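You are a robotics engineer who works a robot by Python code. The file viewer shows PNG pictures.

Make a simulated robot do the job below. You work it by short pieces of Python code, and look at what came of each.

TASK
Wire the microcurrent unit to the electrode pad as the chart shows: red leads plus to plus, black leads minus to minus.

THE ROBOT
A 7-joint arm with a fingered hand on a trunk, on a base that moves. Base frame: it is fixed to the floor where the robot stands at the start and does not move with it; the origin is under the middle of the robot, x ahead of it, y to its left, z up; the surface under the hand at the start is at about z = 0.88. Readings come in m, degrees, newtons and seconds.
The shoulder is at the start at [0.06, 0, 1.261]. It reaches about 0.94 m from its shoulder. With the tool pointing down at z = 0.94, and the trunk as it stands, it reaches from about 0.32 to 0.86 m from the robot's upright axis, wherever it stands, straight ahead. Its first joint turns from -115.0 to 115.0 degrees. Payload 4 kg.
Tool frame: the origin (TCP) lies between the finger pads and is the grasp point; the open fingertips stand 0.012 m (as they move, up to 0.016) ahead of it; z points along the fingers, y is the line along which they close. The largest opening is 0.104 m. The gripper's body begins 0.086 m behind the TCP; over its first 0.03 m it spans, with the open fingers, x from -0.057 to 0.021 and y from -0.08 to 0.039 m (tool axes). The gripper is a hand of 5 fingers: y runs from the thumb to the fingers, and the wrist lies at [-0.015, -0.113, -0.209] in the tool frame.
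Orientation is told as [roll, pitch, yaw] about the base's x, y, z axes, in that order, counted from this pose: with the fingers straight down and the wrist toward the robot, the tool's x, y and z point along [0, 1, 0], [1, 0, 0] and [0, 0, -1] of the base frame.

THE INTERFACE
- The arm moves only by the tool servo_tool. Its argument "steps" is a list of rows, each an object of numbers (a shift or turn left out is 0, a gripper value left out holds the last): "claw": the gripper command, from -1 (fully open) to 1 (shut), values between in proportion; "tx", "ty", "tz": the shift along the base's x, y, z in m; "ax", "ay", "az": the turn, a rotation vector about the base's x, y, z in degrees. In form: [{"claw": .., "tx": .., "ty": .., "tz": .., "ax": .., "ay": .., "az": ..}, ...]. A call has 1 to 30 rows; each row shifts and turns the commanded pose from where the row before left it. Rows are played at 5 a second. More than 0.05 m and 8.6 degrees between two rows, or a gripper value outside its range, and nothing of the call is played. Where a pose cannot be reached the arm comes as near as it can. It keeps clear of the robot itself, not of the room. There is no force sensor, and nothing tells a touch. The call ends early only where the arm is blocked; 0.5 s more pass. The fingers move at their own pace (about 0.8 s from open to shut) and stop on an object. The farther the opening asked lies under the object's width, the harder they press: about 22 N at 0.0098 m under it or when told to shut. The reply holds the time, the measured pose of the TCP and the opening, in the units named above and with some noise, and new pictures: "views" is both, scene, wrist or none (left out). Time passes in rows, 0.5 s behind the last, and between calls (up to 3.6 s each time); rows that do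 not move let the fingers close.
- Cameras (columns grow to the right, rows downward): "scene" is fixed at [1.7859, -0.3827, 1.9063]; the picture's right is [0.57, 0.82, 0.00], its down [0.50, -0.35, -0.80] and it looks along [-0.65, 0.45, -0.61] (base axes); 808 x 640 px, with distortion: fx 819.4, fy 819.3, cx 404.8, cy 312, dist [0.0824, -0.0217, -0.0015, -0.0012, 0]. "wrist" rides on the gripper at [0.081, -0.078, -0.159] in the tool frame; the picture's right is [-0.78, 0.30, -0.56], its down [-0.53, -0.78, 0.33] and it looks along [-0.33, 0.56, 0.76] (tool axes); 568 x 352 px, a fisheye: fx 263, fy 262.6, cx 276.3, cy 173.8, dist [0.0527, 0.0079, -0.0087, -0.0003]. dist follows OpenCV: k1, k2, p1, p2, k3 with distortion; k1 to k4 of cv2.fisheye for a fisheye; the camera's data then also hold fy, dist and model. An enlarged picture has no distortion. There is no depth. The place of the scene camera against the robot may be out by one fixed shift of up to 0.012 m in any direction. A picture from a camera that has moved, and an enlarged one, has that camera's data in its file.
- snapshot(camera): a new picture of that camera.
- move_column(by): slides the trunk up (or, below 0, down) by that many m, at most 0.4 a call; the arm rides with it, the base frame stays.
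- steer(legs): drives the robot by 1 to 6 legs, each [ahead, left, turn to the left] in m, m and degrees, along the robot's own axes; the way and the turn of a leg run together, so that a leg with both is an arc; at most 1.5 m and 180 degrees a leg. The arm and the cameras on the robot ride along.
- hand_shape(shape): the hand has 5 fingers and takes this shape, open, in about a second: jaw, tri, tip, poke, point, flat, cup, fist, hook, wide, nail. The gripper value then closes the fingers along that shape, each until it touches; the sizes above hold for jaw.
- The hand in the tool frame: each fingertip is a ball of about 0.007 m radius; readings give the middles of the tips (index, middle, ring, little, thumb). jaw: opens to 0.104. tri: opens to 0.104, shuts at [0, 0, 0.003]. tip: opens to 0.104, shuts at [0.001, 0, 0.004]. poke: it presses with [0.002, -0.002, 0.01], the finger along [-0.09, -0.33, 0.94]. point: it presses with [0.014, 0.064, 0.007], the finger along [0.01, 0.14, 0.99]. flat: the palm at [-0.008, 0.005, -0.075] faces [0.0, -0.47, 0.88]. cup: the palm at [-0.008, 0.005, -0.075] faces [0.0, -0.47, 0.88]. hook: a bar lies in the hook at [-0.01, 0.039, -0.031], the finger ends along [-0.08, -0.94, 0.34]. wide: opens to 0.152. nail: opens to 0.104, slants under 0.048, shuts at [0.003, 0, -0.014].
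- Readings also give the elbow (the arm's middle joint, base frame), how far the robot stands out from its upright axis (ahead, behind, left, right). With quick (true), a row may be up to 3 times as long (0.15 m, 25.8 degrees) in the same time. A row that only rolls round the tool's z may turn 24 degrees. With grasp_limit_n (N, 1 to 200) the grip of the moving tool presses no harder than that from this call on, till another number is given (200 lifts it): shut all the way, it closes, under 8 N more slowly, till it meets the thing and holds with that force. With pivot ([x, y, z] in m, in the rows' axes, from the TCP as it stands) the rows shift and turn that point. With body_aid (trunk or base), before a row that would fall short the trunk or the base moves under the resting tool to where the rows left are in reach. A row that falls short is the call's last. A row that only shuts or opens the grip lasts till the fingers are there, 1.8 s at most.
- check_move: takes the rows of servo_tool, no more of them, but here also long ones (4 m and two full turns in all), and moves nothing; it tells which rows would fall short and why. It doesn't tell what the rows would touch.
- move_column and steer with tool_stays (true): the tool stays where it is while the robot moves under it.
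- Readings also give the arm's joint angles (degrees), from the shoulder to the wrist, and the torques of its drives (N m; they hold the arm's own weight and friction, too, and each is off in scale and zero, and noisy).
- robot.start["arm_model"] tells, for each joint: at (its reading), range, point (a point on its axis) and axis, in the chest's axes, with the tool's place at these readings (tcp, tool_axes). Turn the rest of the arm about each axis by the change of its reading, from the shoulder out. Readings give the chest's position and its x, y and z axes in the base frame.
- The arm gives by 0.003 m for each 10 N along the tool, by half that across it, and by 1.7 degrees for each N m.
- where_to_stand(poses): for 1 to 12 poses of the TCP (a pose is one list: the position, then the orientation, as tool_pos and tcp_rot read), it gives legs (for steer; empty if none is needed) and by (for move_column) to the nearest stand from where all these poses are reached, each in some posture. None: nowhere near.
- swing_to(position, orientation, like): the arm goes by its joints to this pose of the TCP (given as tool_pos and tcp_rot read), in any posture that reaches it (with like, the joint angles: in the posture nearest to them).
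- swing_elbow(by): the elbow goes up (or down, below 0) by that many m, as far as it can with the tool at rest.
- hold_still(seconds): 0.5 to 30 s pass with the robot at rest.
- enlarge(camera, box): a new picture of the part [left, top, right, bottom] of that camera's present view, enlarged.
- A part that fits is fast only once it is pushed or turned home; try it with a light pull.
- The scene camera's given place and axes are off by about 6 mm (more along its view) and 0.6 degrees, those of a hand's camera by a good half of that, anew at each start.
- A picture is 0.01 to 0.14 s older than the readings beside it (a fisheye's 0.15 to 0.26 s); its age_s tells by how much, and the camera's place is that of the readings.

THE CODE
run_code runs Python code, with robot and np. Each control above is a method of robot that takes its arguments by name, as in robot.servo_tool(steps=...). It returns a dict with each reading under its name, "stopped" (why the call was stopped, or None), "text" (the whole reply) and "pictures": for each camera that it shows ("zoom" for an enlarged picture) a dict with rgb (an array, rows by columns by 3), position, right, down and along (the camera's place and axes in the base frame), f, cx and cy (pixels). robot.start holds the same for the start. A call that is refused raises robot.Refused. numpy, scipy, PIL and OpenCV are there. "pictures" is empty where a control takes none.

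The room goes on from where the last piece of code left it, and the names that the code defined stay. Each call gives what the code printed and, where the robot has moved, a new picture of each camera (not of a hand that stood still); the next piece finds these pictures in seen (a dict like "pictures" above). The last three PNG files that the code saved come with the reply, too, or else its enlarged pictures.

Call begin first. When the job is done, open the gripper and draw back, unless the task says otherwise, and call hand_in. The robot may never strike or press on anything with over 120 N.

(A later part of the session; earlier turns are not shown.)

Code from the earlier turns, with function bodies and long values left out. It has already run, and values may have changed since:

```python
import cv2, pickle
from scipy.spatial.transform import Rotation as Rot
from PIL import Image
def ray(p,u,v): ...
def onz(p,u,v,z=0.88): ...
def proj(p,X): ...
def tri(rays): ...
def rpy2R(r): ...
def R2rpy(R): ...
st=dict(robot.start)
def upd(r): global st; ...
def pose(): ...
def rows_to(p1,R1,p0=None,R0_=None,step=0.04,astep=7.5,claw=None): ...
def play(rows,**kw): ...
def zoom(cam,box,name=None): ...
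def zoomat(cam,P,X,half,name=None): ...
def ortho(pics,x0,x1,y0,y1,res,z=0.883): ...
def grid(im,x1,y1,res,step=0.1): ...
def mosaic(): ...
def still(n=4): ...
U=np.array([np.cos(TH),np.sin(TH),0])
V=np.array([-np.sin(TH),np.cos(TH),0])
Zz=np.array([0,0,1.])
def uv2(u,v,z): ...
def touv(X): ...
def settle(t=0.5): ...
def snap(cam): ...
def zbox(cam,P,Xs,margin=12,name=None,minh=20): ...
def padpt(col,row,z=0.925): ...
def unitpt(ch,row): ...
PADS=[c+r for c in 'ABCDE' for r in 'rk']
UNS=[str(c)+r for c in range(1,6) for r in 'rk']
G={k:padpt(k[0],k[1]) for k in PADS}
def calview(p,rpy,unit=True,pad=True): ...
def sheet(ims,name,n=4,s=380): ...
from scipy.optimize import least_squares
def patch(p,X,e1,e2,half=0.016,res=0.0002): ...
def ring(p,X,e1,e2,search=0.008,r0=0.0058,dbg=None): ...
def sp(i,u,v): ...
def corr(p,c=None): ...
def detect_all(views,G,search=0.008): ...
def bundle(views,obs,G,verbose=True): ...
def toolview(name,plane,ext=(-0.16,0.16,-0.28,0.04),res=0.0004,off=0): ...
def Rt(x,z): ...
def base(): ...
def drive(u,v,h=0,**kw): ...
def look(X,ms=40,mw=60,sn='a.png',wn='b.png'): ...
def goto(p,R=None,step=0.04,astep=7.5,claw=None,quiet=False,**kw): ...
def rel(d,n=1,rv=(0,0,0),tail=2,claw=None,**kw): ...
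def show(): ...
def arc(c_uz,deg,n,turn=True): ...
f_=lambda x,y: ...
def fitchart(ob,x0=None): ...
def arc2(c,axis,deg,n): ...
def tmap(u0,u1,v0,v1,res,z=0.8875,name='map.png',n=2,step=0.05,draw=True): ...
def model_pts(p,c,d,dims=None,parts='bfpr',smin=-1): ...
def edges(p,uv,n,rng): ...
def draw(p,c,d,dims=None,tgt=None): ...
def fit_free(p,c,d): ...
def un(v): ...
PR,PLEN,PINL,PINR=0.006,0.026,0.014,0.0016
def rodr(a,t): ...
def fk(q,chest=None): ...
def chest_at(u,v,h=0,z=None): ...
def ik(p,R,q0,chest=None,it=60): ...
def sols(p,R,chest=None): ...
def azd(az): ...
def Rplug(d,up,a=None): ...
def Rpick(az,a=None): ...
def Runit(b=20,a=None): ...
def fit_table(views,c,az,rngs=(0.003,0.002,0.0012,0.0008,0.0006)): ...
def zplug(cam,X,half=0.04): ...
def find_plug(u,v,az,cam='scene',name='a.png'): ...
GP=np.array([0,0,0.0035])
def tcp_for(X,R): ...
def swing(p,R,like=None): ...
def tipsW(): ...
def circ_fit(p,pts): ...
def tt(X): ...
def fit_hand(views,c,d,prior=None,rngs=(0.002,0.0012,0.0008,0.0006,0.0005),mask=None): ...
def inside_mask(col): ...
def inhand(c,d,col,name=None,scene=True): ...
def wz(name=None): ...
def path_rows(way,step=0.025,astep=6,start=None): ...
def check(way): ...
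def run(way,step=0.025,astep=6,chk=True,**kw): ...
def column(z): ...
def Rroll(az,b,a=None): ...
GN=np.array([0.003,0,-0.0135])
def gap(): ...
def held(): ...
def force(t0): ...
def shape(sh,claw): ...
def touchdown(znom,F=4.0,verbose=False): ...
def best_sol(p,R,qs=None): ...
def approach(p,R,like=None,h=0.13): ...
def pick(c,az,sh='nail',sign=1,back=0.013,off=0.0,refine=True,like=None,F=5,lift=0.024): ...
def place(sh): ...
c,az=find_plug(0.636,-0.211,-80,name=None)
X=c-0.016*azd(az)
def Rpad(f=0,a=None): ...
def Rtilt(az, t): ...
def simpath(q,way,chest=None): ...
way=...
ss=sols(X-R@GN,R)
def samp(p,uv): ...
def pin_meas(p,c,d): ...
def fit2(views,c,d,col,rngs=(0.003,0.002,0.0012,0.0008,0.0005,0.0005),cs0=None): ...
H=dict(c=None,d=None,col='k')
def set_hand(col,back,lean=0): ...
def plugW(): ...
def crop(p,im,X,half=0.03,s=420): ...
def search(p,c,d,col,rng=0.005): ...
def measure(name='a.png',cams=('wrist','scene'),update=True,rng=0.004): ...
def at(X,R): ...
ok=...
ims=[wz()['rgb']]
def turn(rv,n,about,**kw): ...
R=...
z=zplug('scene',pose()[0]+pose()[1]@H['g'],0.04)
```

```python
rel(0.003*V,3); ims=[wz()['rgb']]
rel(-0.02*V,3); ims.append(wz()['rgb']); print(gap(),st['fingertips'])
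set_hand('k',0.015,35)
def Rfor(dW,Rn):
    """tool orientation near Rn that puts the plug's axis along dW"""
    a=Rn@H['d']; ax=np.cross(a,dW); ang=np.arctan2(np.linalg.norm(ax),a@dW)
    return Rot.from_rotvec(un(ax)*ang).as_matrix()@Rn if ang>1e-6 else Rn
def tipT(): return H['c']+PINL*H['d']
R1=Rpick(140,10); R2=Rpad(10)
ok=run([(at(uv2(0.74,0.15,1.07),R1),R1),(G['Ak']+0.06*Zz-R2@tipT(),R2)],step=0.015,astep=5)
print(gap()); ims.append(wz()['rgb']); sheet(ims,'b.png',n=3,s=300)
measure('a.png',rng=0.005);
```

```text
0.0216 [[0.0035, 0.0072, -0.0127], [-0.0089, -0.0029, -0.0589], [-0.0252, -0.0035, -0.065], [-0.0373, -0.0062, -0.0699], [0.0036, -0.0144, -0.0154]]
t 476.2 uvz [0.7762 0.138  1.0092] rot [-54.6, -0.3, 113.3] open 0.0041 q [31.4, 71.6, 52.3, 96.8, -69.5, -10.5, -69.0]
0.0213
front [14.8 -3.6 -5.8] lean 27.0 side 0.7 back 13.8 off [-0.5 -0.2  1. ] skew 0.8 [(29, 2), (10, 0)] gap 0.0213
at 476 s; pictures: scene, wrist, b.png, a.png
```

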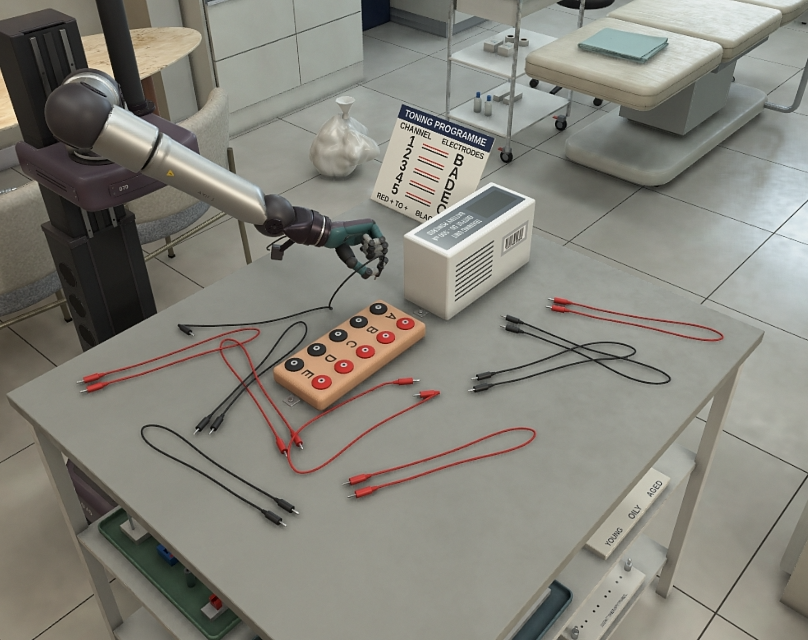

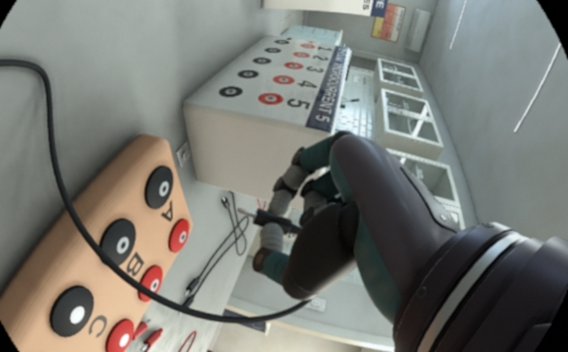

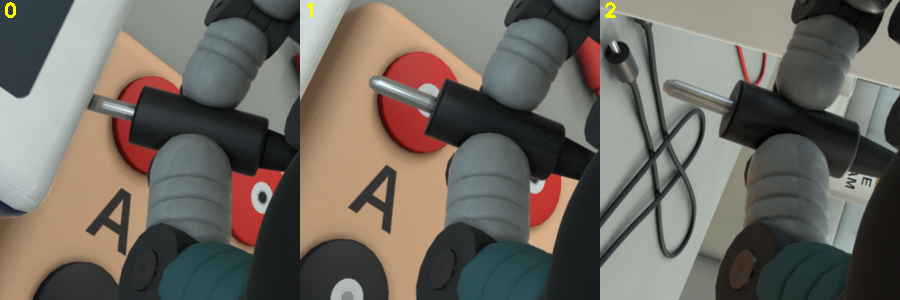

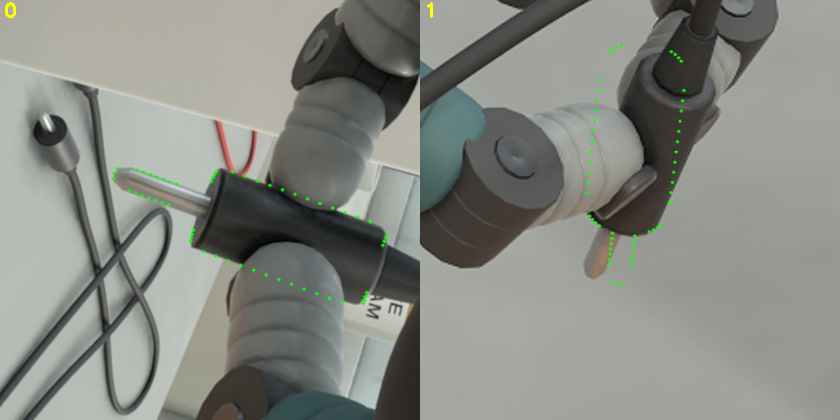

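```python
def search2(p,c,d,col,rng=0.004,st_=0.0005):
    w=un(c-p['position']); a=un(np.cross(w,d)); b=np.cross(w,a); k=p['f']/((c-p['position'])@p['along'])
    uv,n,kk,s=model_pts(p,c,d,parts='bfr'); u0=proj(p,c)[0]
    g=np.arange(-rng,rng+1e-6,st_); I_,J_=[m.ravel() for m in np.meshgrid(g,g)]
    C=c+I_[:,None]*a+J_[:,None]*b; q=uv[None]+(proj(p,C)-u0)[:,None]
    I=samp(p,q-n*0.0005*k); O=samp(p,q+n*0.0005*k)
    if col=='r': sc=np.clip((I[...,0]-I[...,1])-(O[...,0]-O[...,1]),0,35)/35
    else: sc=np.clip(O.mean(2)-I.mean(2),0,20)/20*(I.mean(2)<85)
    sc=(sc*np.where(kk=='b',1,1.5)).sum(1)-(I_**2+J_**2)/0.004**2
    i=sc.argmax(); return sc[i],C[i]
def measure(name='a.png',cams=('wrist','scene'),update=True,rng=0.004,dl=(-24,-18,-12,-6,0,6,12),views=None):
    c,d=plugW(); p,R=pose(); X=c-0.002*d
    if views is None: views=[zplug(cam,X,0.036) for cam in cams]
    gW=p+R@H['g']; best=None
    for a in dl:
        Q=Rot.from_rotvec(-R[:,1]*a,degrees=True); c2=gW+Q.apply(c-gW); d2=Q.apply(d)
        r_=[search2(v,c2,d2,H['col'],rng) for v in views]; sc=sum(x[0] for x in r_)-0.02*abs(a)
        if best is None or sc>best[0]: best=(sc,c2,d2,[x[1] for x in r_])
    _,c,d,cs0=best
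    cs,d,info=fit2(views,c,d,H['col'],cs0=cs0,rngs=(0.0012,0.001,0.0008,0.0005,0.0005))
    if len(views)>1: c,e=tri([(v['position'],un(ci-v['position'])) for v,ci in zip(views,cs)]); c=views[0]['position']+un(cs[0]-views[0]['position'])*np.linalg.norm(c-views[0]['position'])
    else: c,e=cs[0],[0]
    ct,dt=(c-p)@R,d@R; g=H['g']; bk=(ct-g)@dt; off=ct-bk*dt-g
    print('front',(ct*1000).round(1),'lean %.1f side %.1f back %.1f'%(np.degrees(np.arctan2(dt[2],dt[0])),np.degrees(np.arcsin(dt[1])),bk*1000),'off',(off*1000).round(1),'skew %.1f'%(2000*e[0]),info,'gap %.4f'%gap())
    if name: sheet([crop(v,draw(v,ci,d),X) for v,ci in zip(views,cs)],name,n=len(views),s=420)
    if update: H.update(c=ct,d=dt)
    return views,cs,d
measure('a.png'); settle(5); measure(None,dl=(-6,0,6))
s=snap('scene'); s['cam']='scene'; zbox('scene',corr(s),[pose()[0]-0.03*U],margin=40,name='b.png');
```

```text
front [14.9 -3.9 -6.7] lean 15.0 side -4.1 back 13.2 off [-0.7  0.6  2.9] skew 0.4 [(25, 2), (29, 7)] gap 0.0213
front [14.1 -3.  -5.5] lean 18.5 side 0.2 back 12.9 off [-1.1  0.6  3.4] skew 0.5 [(21, 2), (31, 7)] gap 0.0202
at 481 s; pictures: scene, wrist, a.png, b.png
```

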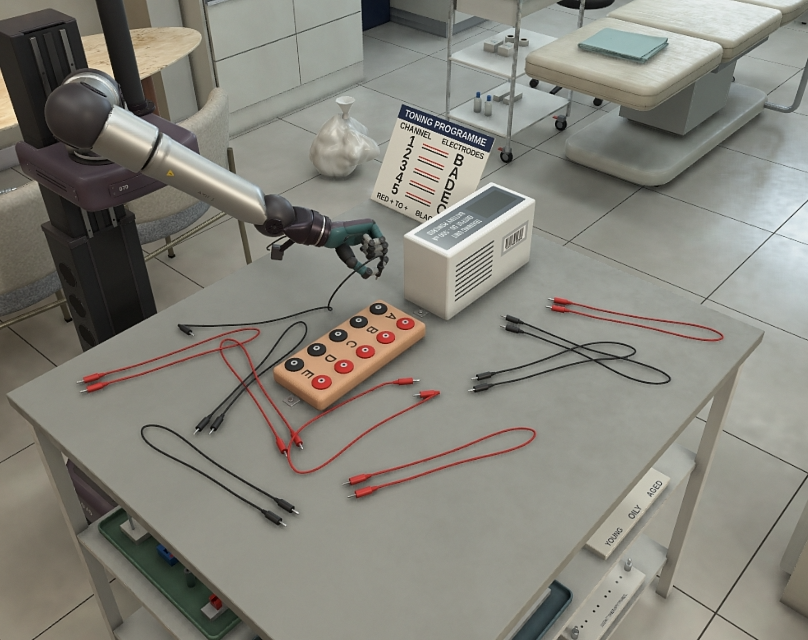

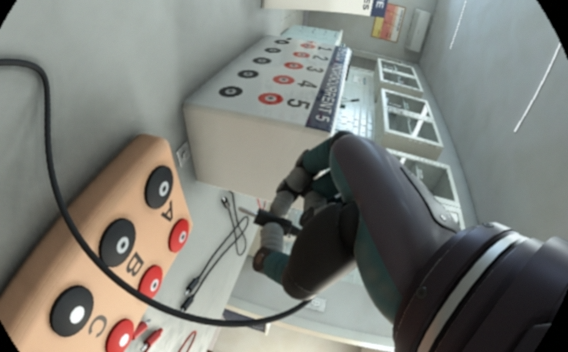

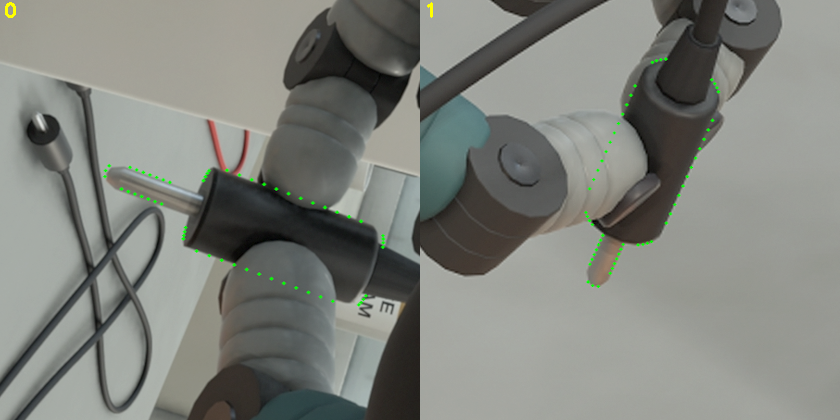

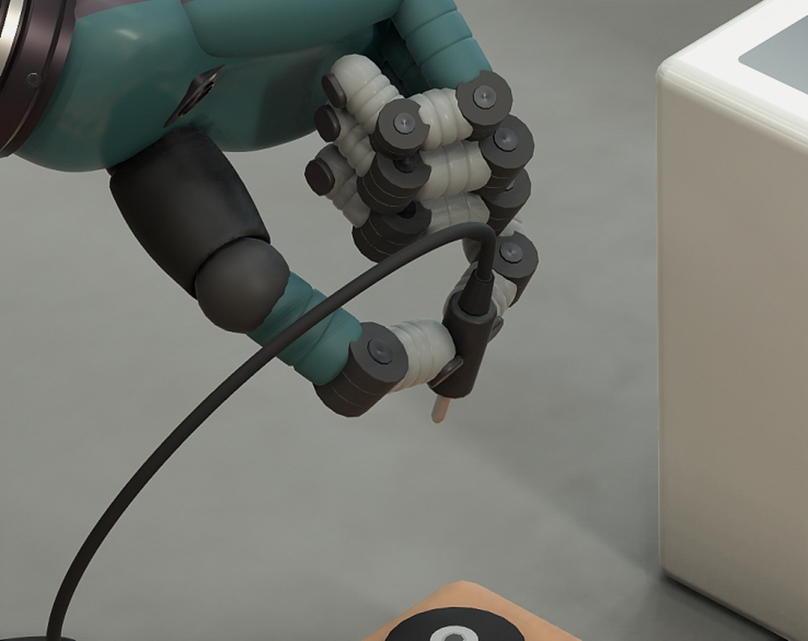

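```python
def anchor(cam,keys,dbg=None):
    """shift of the camera that puts the seen rings at their known places"""
    s=snap(cam); s['cam']=cam; sc=corr(s); out=[]
    for k in keys:
        u,v=proj(sc,G[k])[0]; Hh,Ww=sc['rgb'].shape[:2]
        if not(8<u<Ww-8 and 8<v<Hh-8): continue
        z=corr(zbox(cam,sc,[G[k]],margin=0.03*sc['f']/np.linalg.norm(G[k]-sc['position']),minh=10))
        e1,e2=(U,V) if k in PADS else (V,Zz); w=un(G[k]-z['position']); n=np.cross(e1,e2)
        o=ring(z,G[k],e1,e2,search=min(0.012,0.004/abs(w@n)),r0=0.006,dbg=dbg)
        if o and o['score']>25 and o['rms']<0.00016 and 0.0055<o['r']<0.0067:
            D=G[k]-o['X']; out.append(D-(D@w)*w); break
    return (out[0],k) if out else (None,None)
def align(key,others=(),name='a.png',dl=(-8,-4,0,4,8),cams=('wrist','scene')):
    views,cs,d=measure(None,cams=cams,dl=dl); rays=[]; used=[]
    for v,ci in zip(views,cs):
        D,k=anchor(v['cam'],[key]+list(others)); used.append((k,None if D is None else (D*1000).round(1)))
        tip=ci+PINL*d; rays.append((v['position']+(0 if D is None else D),un(tip-v['position'])))
    tip,e=tri(rays); n=-Zz if key in PADS else U
    print('   tip-socket uvz mm',(touv(tip-G[key])*1000).round(1),'axis',touv(d).round(3),'skew %.1f'%(2000*e[0]),used)
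    if name: sheet([crop(v,draw(v,ci,d),ci+0.004*d) for v,ci in zip(views,cs)],name,n=len(views),s=420)
    return tip,d
def fix(tip,d,tip1,d1,step=0.008):
    ax=np.cross(d,d1); ang=np.degrees(np.arctan2(np.linalg.norm(ax),d@d1)); rv=un(ax)*ang
    dp=tip1-tip; n=int(max(1,np.ceil(np.linalg.norm(dp)/step),np.ceil(ang/4))); p,R=pose()
    row={k:float(v) for k,v in dict(tx=dp[0]/n,ty=dp[1]/n,tz=dp[2]/n,ax=rv[0]/n,ay=rv[1]/n,az=rv[2]/n).items()}
    return play([dict(row) for _ in range(n)]+[{},{}],pivot=[float(a) for a in R@tipT()])
play([{'claw':1.0}],grasp_limit_n=5)
if held():
    c,d=plugW(); fix(c+PINL*d,d,G['Ak']+0.012*Zz,-Zz,step=0.012); show()
    tip,d=align('Ak',['Bk','Ar'])
```

```text
t 483.6 uvz [0.772  0.1374 0.9603] rot [-71.7, 0.4, 113.6] open 0.0048 q [26.1, 79.0, 39.1, 96.8, -60.2, -38.0, -92.5]
front [13.6 -4.3 -4.4] lean 19.0 side -0.2 back 12.8 off [-1.5 -0.7  4.4] skew 1.0 [(22, 0), (28, 4)] gap 0.0206
   tip-socket uvz mm [-0.1 -0.5 12.4] axis [ 0.015 -0.009 -1.   ] skew 0.2 [('Ak', array([-0.9,  0.9,  0.5])), ('Ak', array([ 0.,  0., -0.]))]
at 484 s; pictures: scene, wrist, a.png
```

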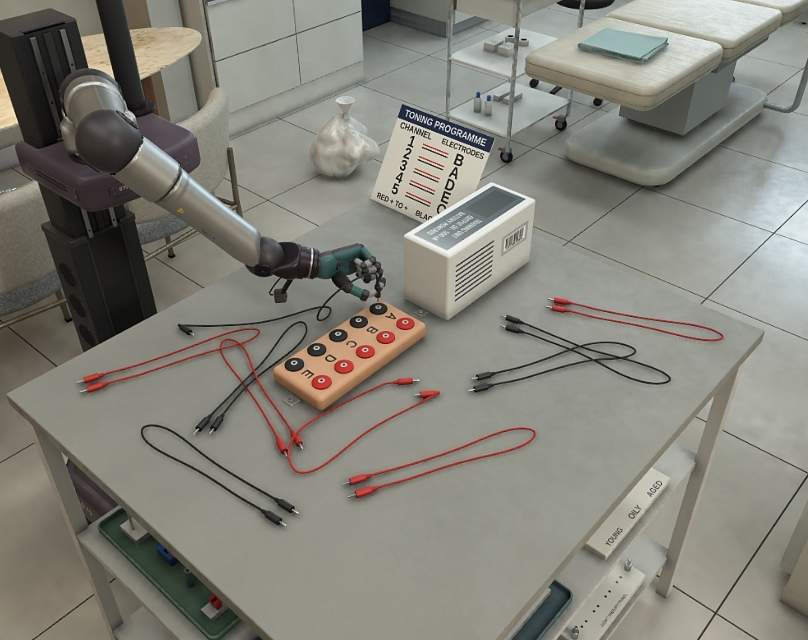

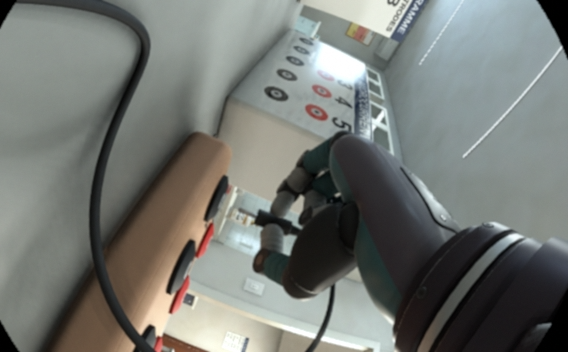

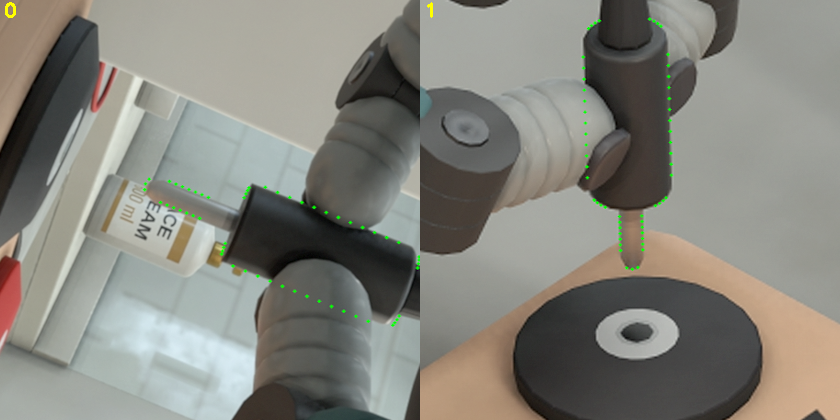

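```python
fix(tip,d,G['Ak']+0.003*Zz,-Zz,step=0.004); t0=np.array(st['joint torques'])
sz=lambda X,h=0.03: crop(*(lambda z:(z,z['rgb']))(zplug('scene',X,h+0.005)),X,h,300)
Xv=G['Ak']+0.014*Zz
ims=[sz(Xv)]
for i,dz in enumerate((0.004,0.004,0.003,0.003,0.003,0.002)):
    rel(-dz*Zz,2,tail=1,**(dict(grasp_limit_n=12) if i==2 else {})); f=force(t0); print(round(st['tool_pos'][2],4),f.round(1),round(gap(),4)); ims.append(sz(Xv))
    if f[2]>22: break
sheet(ims,'a.png',n=4,s=300)
```

```text
0.9474 [ 0.1 -0.   0. ] 0.0206
0.9439 [-0.1  0.1  2.2] 0.0206
0.9423 [-1.7  2.2  3.7] 0.0209
0.9378 [-1.  -2.1 -1.2] 0.0112
0.9363 [-4.7 -6.1  4.5] 0.0104
0.9341 [-3.7 -4.6  3.8] 0.0104
at 491 s; pictures: scene, wrist, a.png
```

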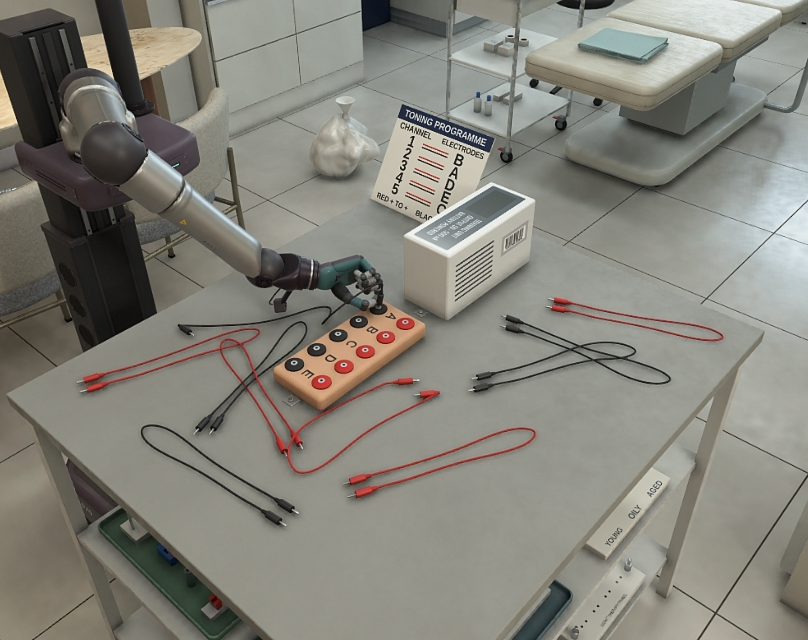

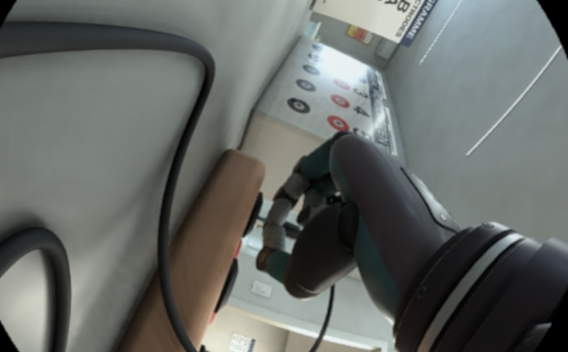

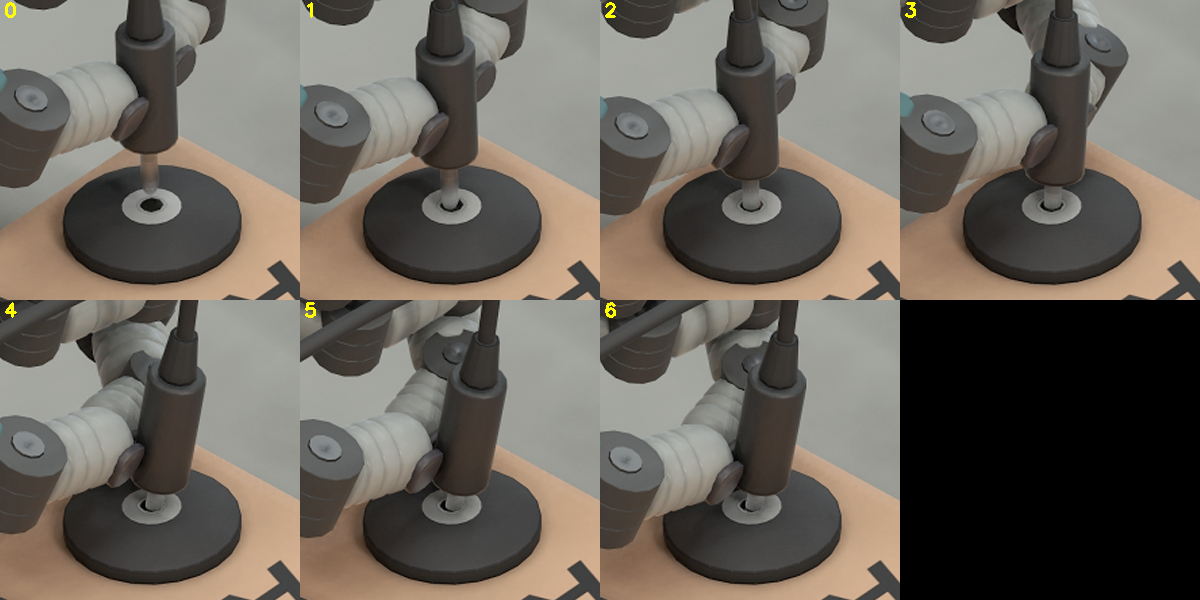

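```python
fdir=azd(10)
rel(-0.005*fdir+0.003*Zz,2); play([{'claw':0.55},{},{}]); show(); print(st['fingertips'])
def standing(key,col,name='a.png',cams=('scene','wrist'),g0=0.003):
    n=-Zz if key in PADS else U
    views=[zplug(cam,G[key]-0.012*n,0.036) for cam in cams]; best=None
    for gp in (0,0.003,0.006,0.009):
        c=G[key]-gp*n; r_=[search2(v,c,n,col,0.002) for v in views]; sc=sum(x[0] for x in r_)
        if best is None or sc>best[0]: best=(sc,c,[x[1] for x in r_])
    cs,d,info=fit2(views,best[1],n,col,cs0=best[2],rngs=(0.0015,0.001,0.0008,0.0005))
    out=[]
    for v,ci in zip(views,cs):
        X,e=tri([(v['position'],un(ci-v['position'])),(G[key],-d)]); out.append(round(float((G[key]-X)@n*1000),1))
    print(key,'shoulder gap mm',out,'axis',touv(d).round(3),info)
    if name: sheet([crop(v,draw(v,ci,d),G[key]-0.012*n) for v,ci in zip(views,cs)],name,n=len(views),s=420)
    return out[0]/1000,d
gp,d=standing('Ak','k')
```

```text
t 493.6 uvz [0.7684 0.1369 0.9361] rot [-70.7, -0.3, 113.5] open 0.0233 q [25.4, 82.0, 37.8, 94.9, -61.7, -38.9, -91.3]
[[0.0022, 0.0189, -0.0135], [-0.0096, -0.0038, -0.0478], [-0.025, -0.0071, -0.0551], [-0.0366, -0.0074, -0.0623], [0.0025, -0.0201, -0.0154]]
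Ak shoulder gap mm [7.5, 7.3] axis [-0.052 -0.023 -0.998] [(32, 0), (24, 0)]
at 494 s; pictures: scene, wrist, a.png
```

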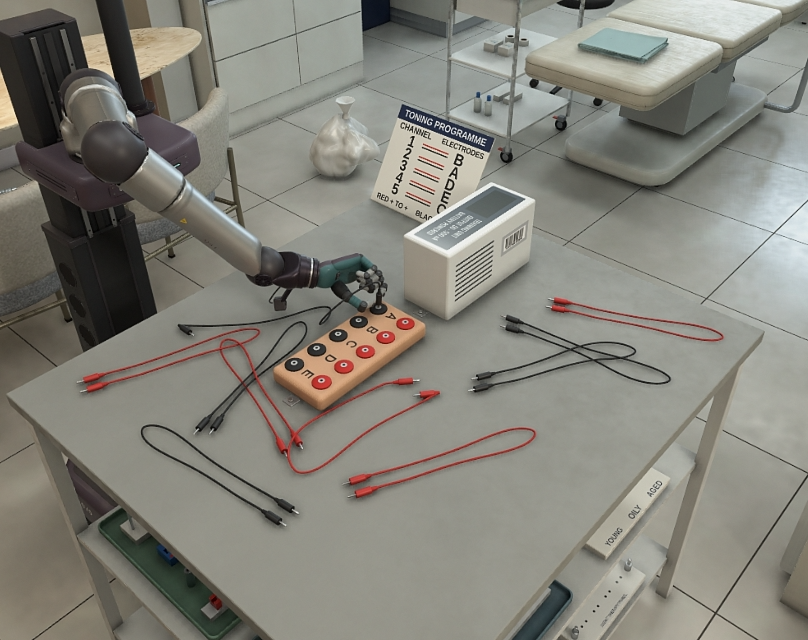

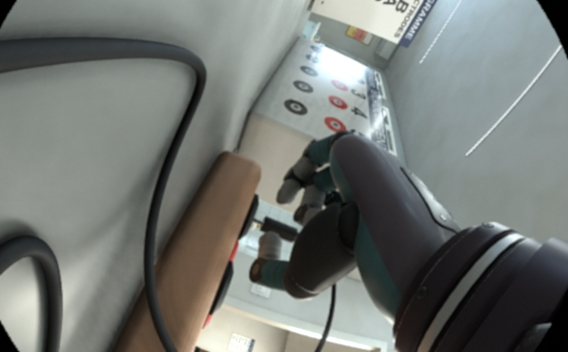

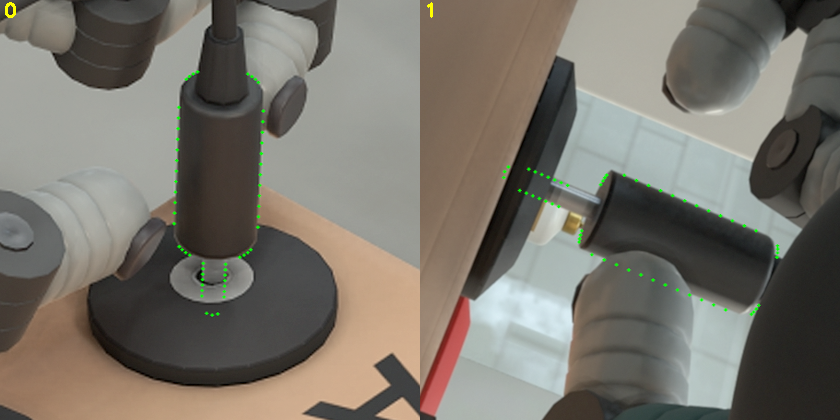

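```python
gN=np.array([0.003,-0.0015,-0.0138])
R=Rpad(10,24); Xg=G['Ak']+(0.0074+0.017)*Zz+0.001*U
goto(Xg-R@gN-0.004*fdir,R,step=0.005,astep=3); goto(Xg-R@gN,R,step=0.005)
play([{'claw':0.68},{},{}]); ims=[sz(Xv+0.008*Zz),cv2.resize(wz()['rgb'],(300,300))]
play([{'claw':1.0},{},{}],grasp_limit_n=6); print(gap(),st['fingertips']); ims+=[sz(Xv+0.008*Zz),cv2.resize(wz()['rgb'],(300,300))]
sheet(ims,'b.png',n=4,s=300)
set_hand('k',0.017,24); measure('a.png',dl=(-4,0,4));
```

```text
t 494.9 uvz [0.7745 0.1366 0.9443] rot [-66.3, 0.0, 113.7] open 0.0233 q [25.3, 78.7, 38.8, 94.9, -61.9, -33.4, -85.9]
t 495.8 uvz [0.7779 0.137  0.9433] rot [-66.0, 0.1, 113.1] open 0.0233 q [24.7, 78.6, 38.7, 94.4, -60.7, -32.8, -86.1]
0.0228 [[0.0037, 0.0097, -0.0142], [-0.0084, -0.0032, -0.0563], [-0.0253, -0.0062, -0.0632], [-0.0362, -0.0065, -0.0679], [0.0026, -0.0131, -0.0157]]
front [17.1 -2.1 -6.7] lean 22.6 side -2.4 back 15.4 off [-0.1  0.2  0.4] skew 0.5 [(26, 1), (22, 1)] gap 0.0228
at 499 s; pictures: scene, wrist, b.png, a.png
```

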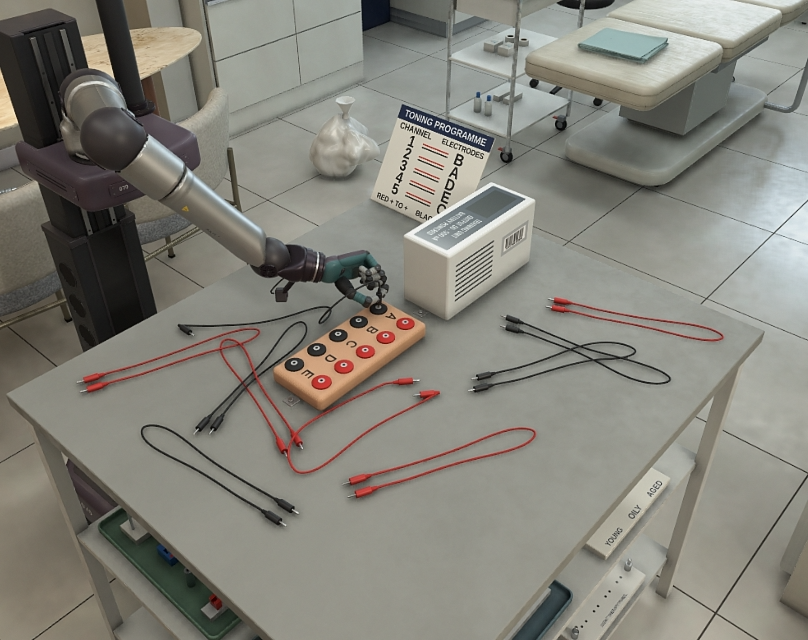

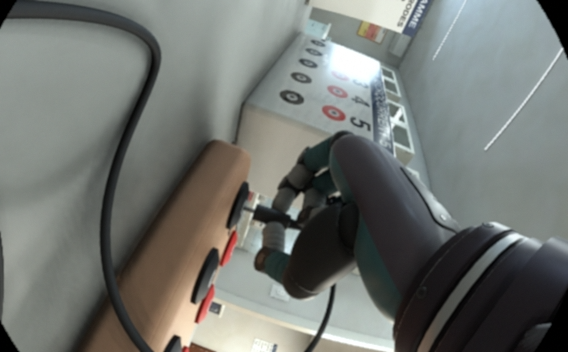

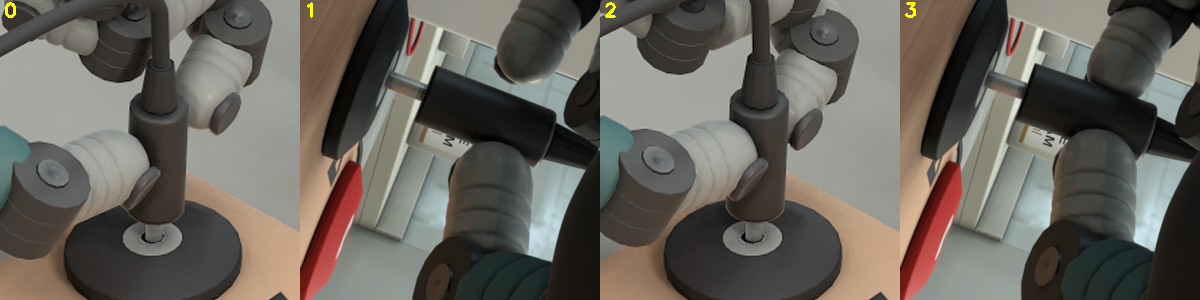

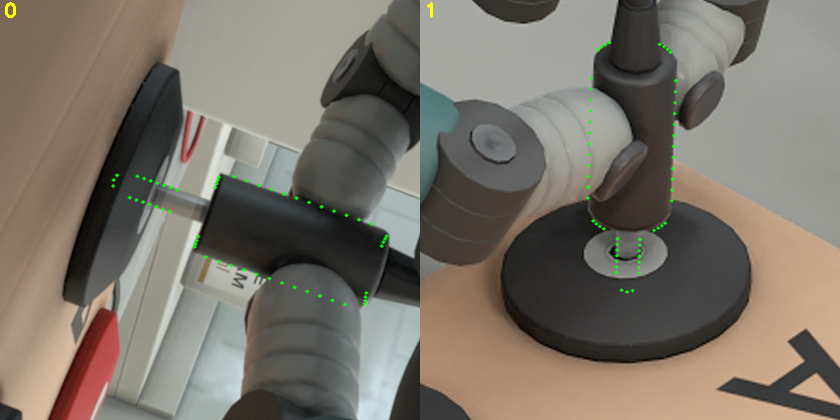

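```python
play([{'claw':1.0},{}],grasp_limit_n=12); t0=np.array(st['joint torques']); print(gap()); ims=[sz(Xv)]
for i in range(7):
    rel(-0.002*Zz,1,tail=1); f=force(t0); print(round(st['tool_pos'][2],4),f.round(1),round(gap(),4),st['fingertips'][0],st['fingertips'][4],(np.array(st['joint torques'])-t0).round(1)); ims.append(sz(Xv))
    if f[2]>20 or not held(): break
sheet(ims,'a.png',n=4,s=300)
```

```text
0.0212
0.9428 [-1.4 -1.1  3.7] 0.0212 [0.0027, 0.009, -0.0132] [0.0034, -0.0122, -0.0164] [-0.2  1.5 -1.3 -0.2  0.   0.6  0. ]
0.9423 [-1.9 -2.   6.4] 0.0213 [0.0027, 0.009, -0.0132] [0.002, -0.0123, -0.0157] [-0.5  2.5 -1.8  0.2  0.3  1.1  0. ]
0.9412 [-2.7 -2.5  9.9] 0.0213 [0.0027, 0.009, -0.0132] [0.002, -0.0123, -0.0157] [-0.2  3.8 -2.7  0.2  0.2  1.9  0.1]
0.9402 [-3.7 -3.4 14.8] 0.0211 [0.0027, 0.009, -0.0132] [0.0009, -0.0121, -0.0159] [-0.4  5.2 -3.9  0.4  0.4  3.   0.2]
0.94 [-3.6 -2.9 15.3] 0.0204 [0.0041, 0.0083, -0.0137] [0.0009, -0.0121, -0.0159] [ 0.2  6.  -3.9  0.5  0.5  3.2  0.2]
0.9378 [-4.2 -4.1 17.7] 0.0204 [0.0041, 0.0083, -0.0137] [0.0009, -0.0121, -0.0159] [-0.4  6.8 -4.7  0.6  0.5  3.6  0.2]
0.9341 [-2.5 -2.5 11.8] 0.0203 [0.0041, 0.0083, -0.0137] [0.002, -0.012, -0.016] [-0.2  4.7 -3.2  0.5  0.4  2.4  0.1]
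at 504 s; pictures: scene, wrist, a.png
```

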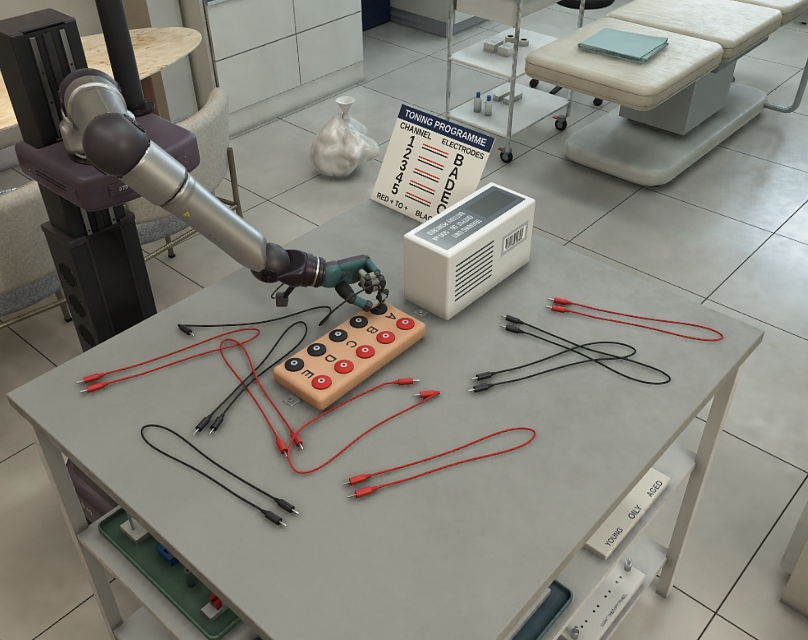

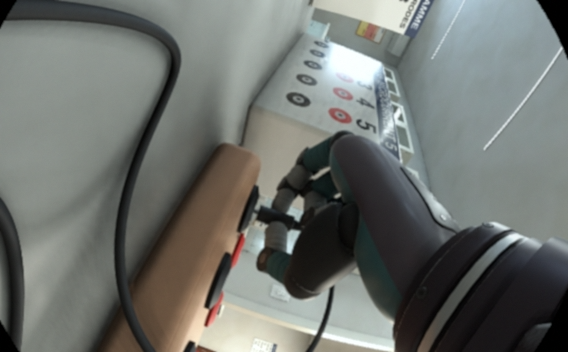

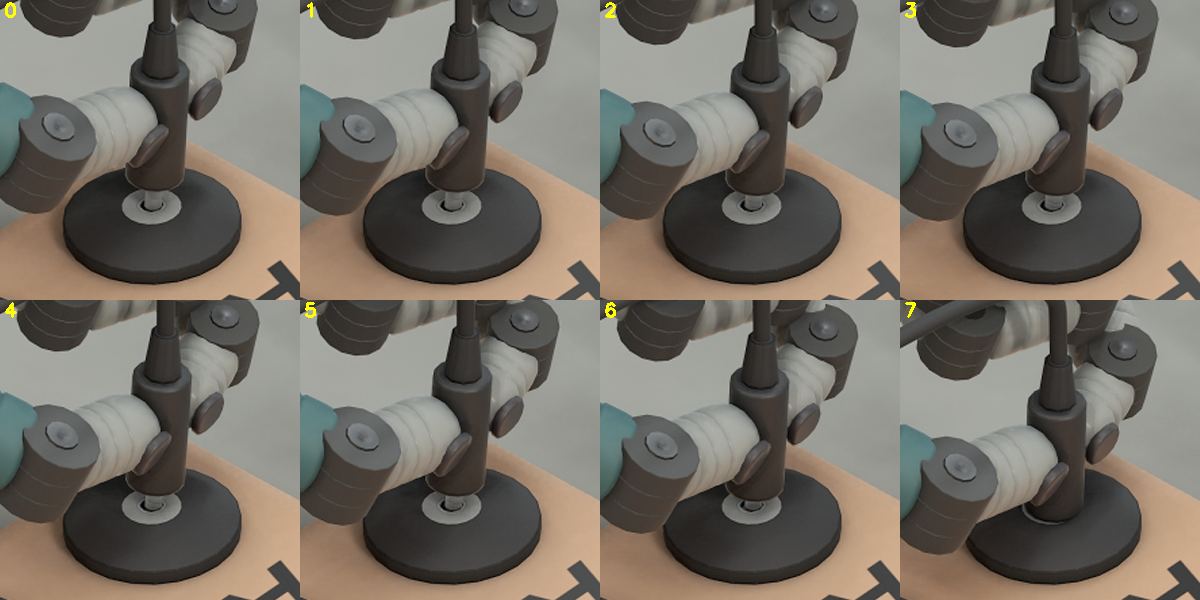

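```python
for i in range(5):
    rel(0.002*Zz,1,tail=1); f=force(t0); print(round(st['tool_pos'][2],4),f.round(1),round(gap(),4))
    if f[2]<-3: break
ims=[sz(Xv)]
rel(-0.002*Zz,1); play([{'claw':0.55},{},{}]); ims.append(sz(Xv))
gp,d=standing('Ak','k',name='b.png')
rel(-0.04*fdir+0.02*Zz,5); rel(-0.03*fdir+0.10*Zz,5); show()
sheet(ims,'a.png',n=2,s=300)
tmap(0.42,0.9,-0.40,0.3,0.0008,n=1);
```

```text
0.9345 [-2.2 -1.2  9.1] 0.0203
0.9367 [-0.7  0.4  4.3] 0.0201
0.9363 [-0.1 -0.3  1.3] 0.0201
0.9364 [ 0.6  0.4 -3.9] 0.0204
Ak shoulder gap mm [0.0, 1.7] axis [-0.023  0.015 -1.   ] [(28, 0), (33, 0)]
t 511.6 uvz [0.7094 0.1259 1.0554] rot [-65.9, 0.0, 112.9] open 0.0246 q [32.1, 58.8, 43.9, 115.7, -50.1, -33.7, -89.0]
at 512 s; pictures: scene, wrist, b.png, a.png, map.png
```

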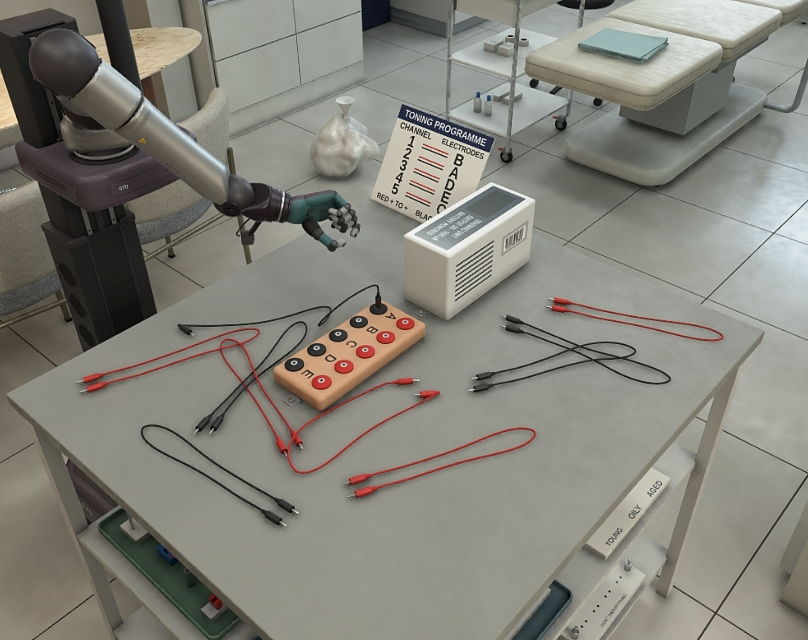

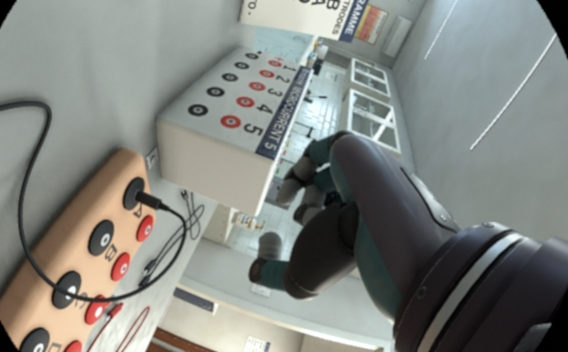

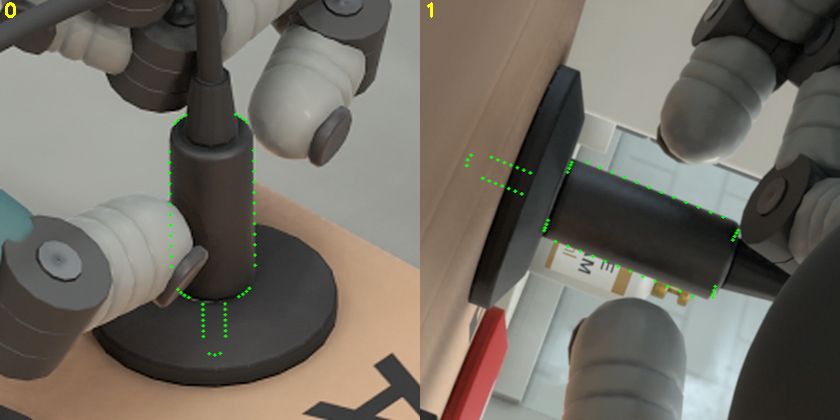

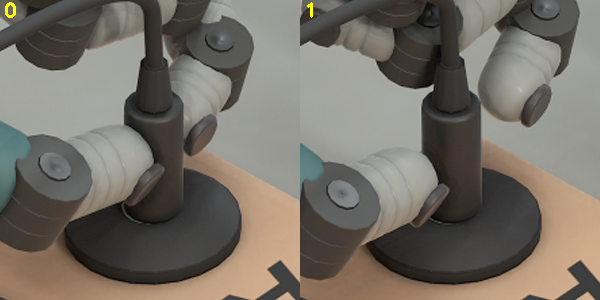

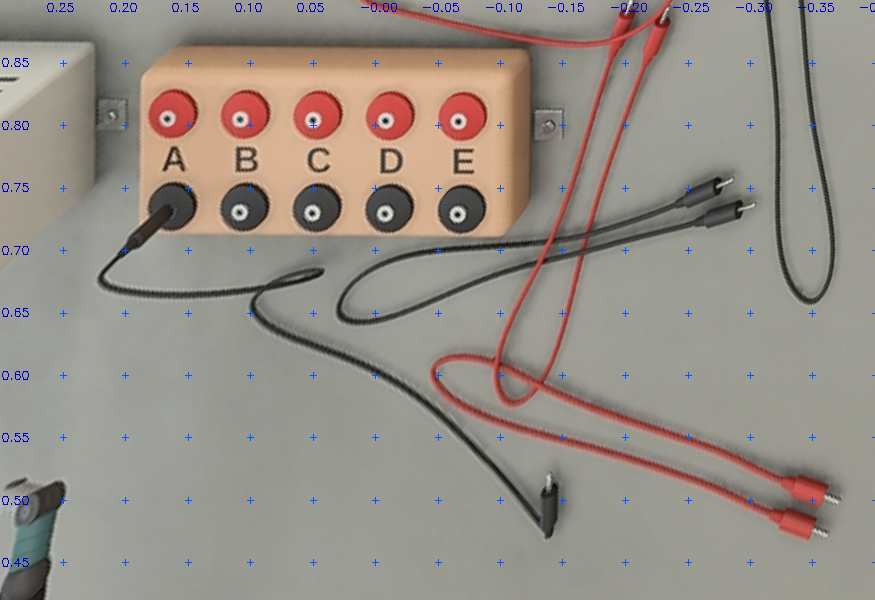

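```python
run([(uv2(0.60,0.08,1.14),Rpick(140,0))],step=0.03)
tmap(0.43,0.58,-0.22,-0.04,0.00025,n=1,step=0.02);
c,az=find_plug(0.495,-0.138,0,name=None)
for q,m,e in sols(c,Rpick(az,35)): print(np.round(q),round(m),round(e,2))
```

```text
t 515.1 uvz [0.6011 0.0792 1.1398] rot [0.0, -0.3, 63.8] open 0.0246 q [46.9, 28.4, 62.5, 116.4, -0.1, 20.9, -44.0]
scene plug mid [ 0.4959 -0.139   0.887 ] az -1.2 err mm 0.07 score 10.6
[-12.  68.  -3. 133.  50. -59.  74.] 19 1.37
[-86. 112. -49. 133. 143.  30.  38.] 19 1.12
[ -21.   69.  -10.  133. -130.   52.  -99.] 19 1.37
at 515 s; pictures: scene, wrist, map.png
```

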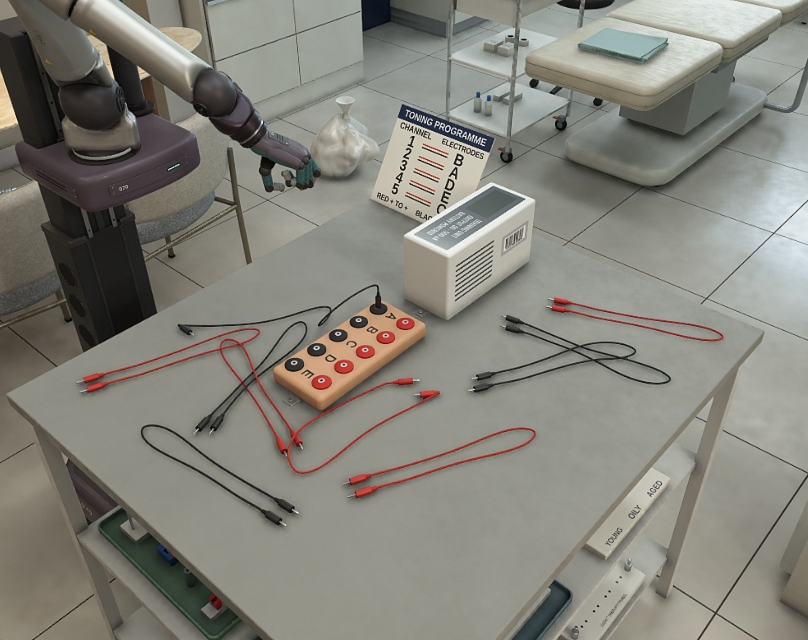

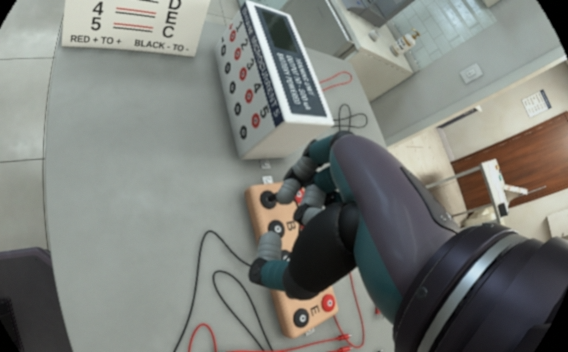

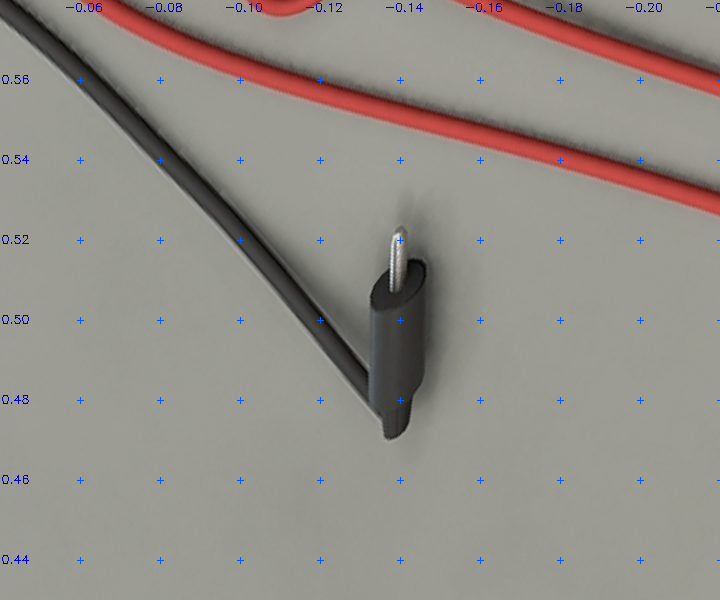

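```python
for k in UNS: G[k]=uv2(0.7468,0.3708+0.052*(3-int(k[0])),0.9242+(0.046 if k[1]=='r' else 0))
POSEK=('position','right','down','along')
def wpose():
    s=snap('wrist'); s['cam']='wrist'; return corr(s)
def zpin(sc,X,half):
    z=zbox(sc['cam'],sc,[X],margin=half*sc['f']/np.linalg.norm(X-sc['position']),minh=10)
    if z is not None:
        for k in POSEK: z[k]=sc[k]
    return z
def moved(p,x,c0):
    Q=Rot.from_rotvec(x[:3]); q=dict(p); q['position']=c0+Q.apply(p['position']-c0)+x[3:]
    for k in POSEK[1:]: q[k]=Q.apply(p[k])
    return q
def pnp(sc,keys,dbg=None,nmax=7):
    ob=[]; Hh,Ww=sc['rgb'].shape[:2]
    for k in keys:
        u,v=proj(sc,G[k])[0]; e1,e2=(U,V) if k in PADS else (V,Zz); n=Zz if k in PADS else -U; w=un(sc['position']-G[k])
        if not(12<u<Ww-12 and 12<v<Hh-12) or w@n<0.1: continue
        z=zpin(sc,G[k],0.03); o=ring(z,G[k],e1,e2,search=min(0.014,0.004/(w@n)),r0=0.006,dbg=dbg)
        if o and o['score']>25 and o['rms']<0.00014 and 0.0056<o['r']<0.0066: ob.append((k,z,o['uv']))
        if len(ob)>=nmax: break
    if not ob: print('   pnp: no rings'); return sc,0
    c0=sc['position']
    def res(x): return np.concatenate([(proj(moved(z,x,c0),G[k])[0]-uv)*np.linalg.norm(G[k]-c0)/z['f']/0.00008 for k,z,uv in ob]+[x[:3]/np.radians(0.35),x[3:]/0.002])
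    f=least_squares(res,np.zeros(6),loss='soft_l1',x_scale=[0.005]*3+[0.001]*3)
    print('   pnp',[k for k,_,_ in ob],'rot',np.degrees(f.x[:3]).round(2),'shift',(touv(f.x[3:])*1000).round(1),'res %.2f'%(np.abs(f.fun[:-6]).max()*0.08))
    return moved(sc,f.x,c0),len(ob)
def near_keys(key): return sorted([k for k in (UNS if key in UNS else PADS) if k not in DONE],key=lambda k:np.linalg.norm(G[k]-G[key]))
DONE=['Ak']
def pick(c,az,sh='tip',lean=35,sign=1,back=0.013,off=0.0,refine=True,like=None,F=5,lift=0.024,col='k',claw=None):
    a2=lambda az:az if sign>0 else az+180
    R=Rpick(a2(az),lean); g=GN if sh=='nail' else GP; X=c-back*azd(az)
    if not approach(X-R@g,R,like): return False
    shape(sh,claw or (0.58 if sh=='nail' else 0.63))
    if not run([(X-R@g+0.035*Zz+off*R[:,1],R)],step=0.03): return False
    if refine:
        c2,az2=find_plug(*touv(c-0.013*azd(az))[:2],az,cam='wrist',name='w.png')
        if np.linalg.norm(c2-c)<0.005 and abs(az2-az)<10: c=(c+2*c2)/3; az=(az+az2)/2
        else: print('wrist fit differs; keep the scene fit')
        R=Rpick(a2(az),lean); X=c-back*azd(az)
    goto(X-R@g+0.016*Zz+off*R[:,1],R,step=0.01,quiet=True)
    touchdown(0.873 if sh=='nail' else 0.8915)
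    play([{'claw':1.0},{},{}],grasp_limit_n=F); g0=gap()
    rel(lift*Zz,int(np.ceil(lift/0.008))); print('gap',round(g0,4),round(gap(),4),'open',st['opening'])
    f=np.array(st['fingertips']); a=np.radians(lean); d=np.array([np.cos(a),0,np.sin(a)])*sign; up=np.array([np.sin(a),0,-np.cos(a)])
    gg=np.array([g[0],(f[0,1]+f[4,1])/2,g[2]]); H.update(c=gg+back*d-(0.003 if sh=='tip' else 0.0015)*up,d=d,col=col,g=gg)
    return held()
drive(0.10,0.17,0)
R=Rpick(az,35); Ru=Runit(20)
way=[(uv2(0.50,-0.12,0.95),R),(uv2(0.55,0.2,0.97),Ru),(uv2(0.6,0.42,0.93),Ru),(uv2(0.73,0.42,0.924),Ru)]
ss=sols(c,R)
for q,m,e in ss: print(np.round(q),round(m),round(e,2),simpath(q,way))
```

```text
base [0.095 0.167 0.1  ] out [0.539, 0.276, 0.276, 0.276]
[ 42.  64.   1. 119.  12. -52.  49.] 33 1.4 (array([-21.,  67.,  20.,  77., 104., -51.,  14.]), 16, np.float64(0.0), np.float64(1.38))
[ -42.  145.  -73.  119.  -14.  -60. -158.] 10 0.96 (array([ -70.,   90.,  -67.,   77., -123.,  -40.,  -61.]), 12, np.float64(0.0), np.float64(0.97))
at 517 s; pictures: scene, wrist
```

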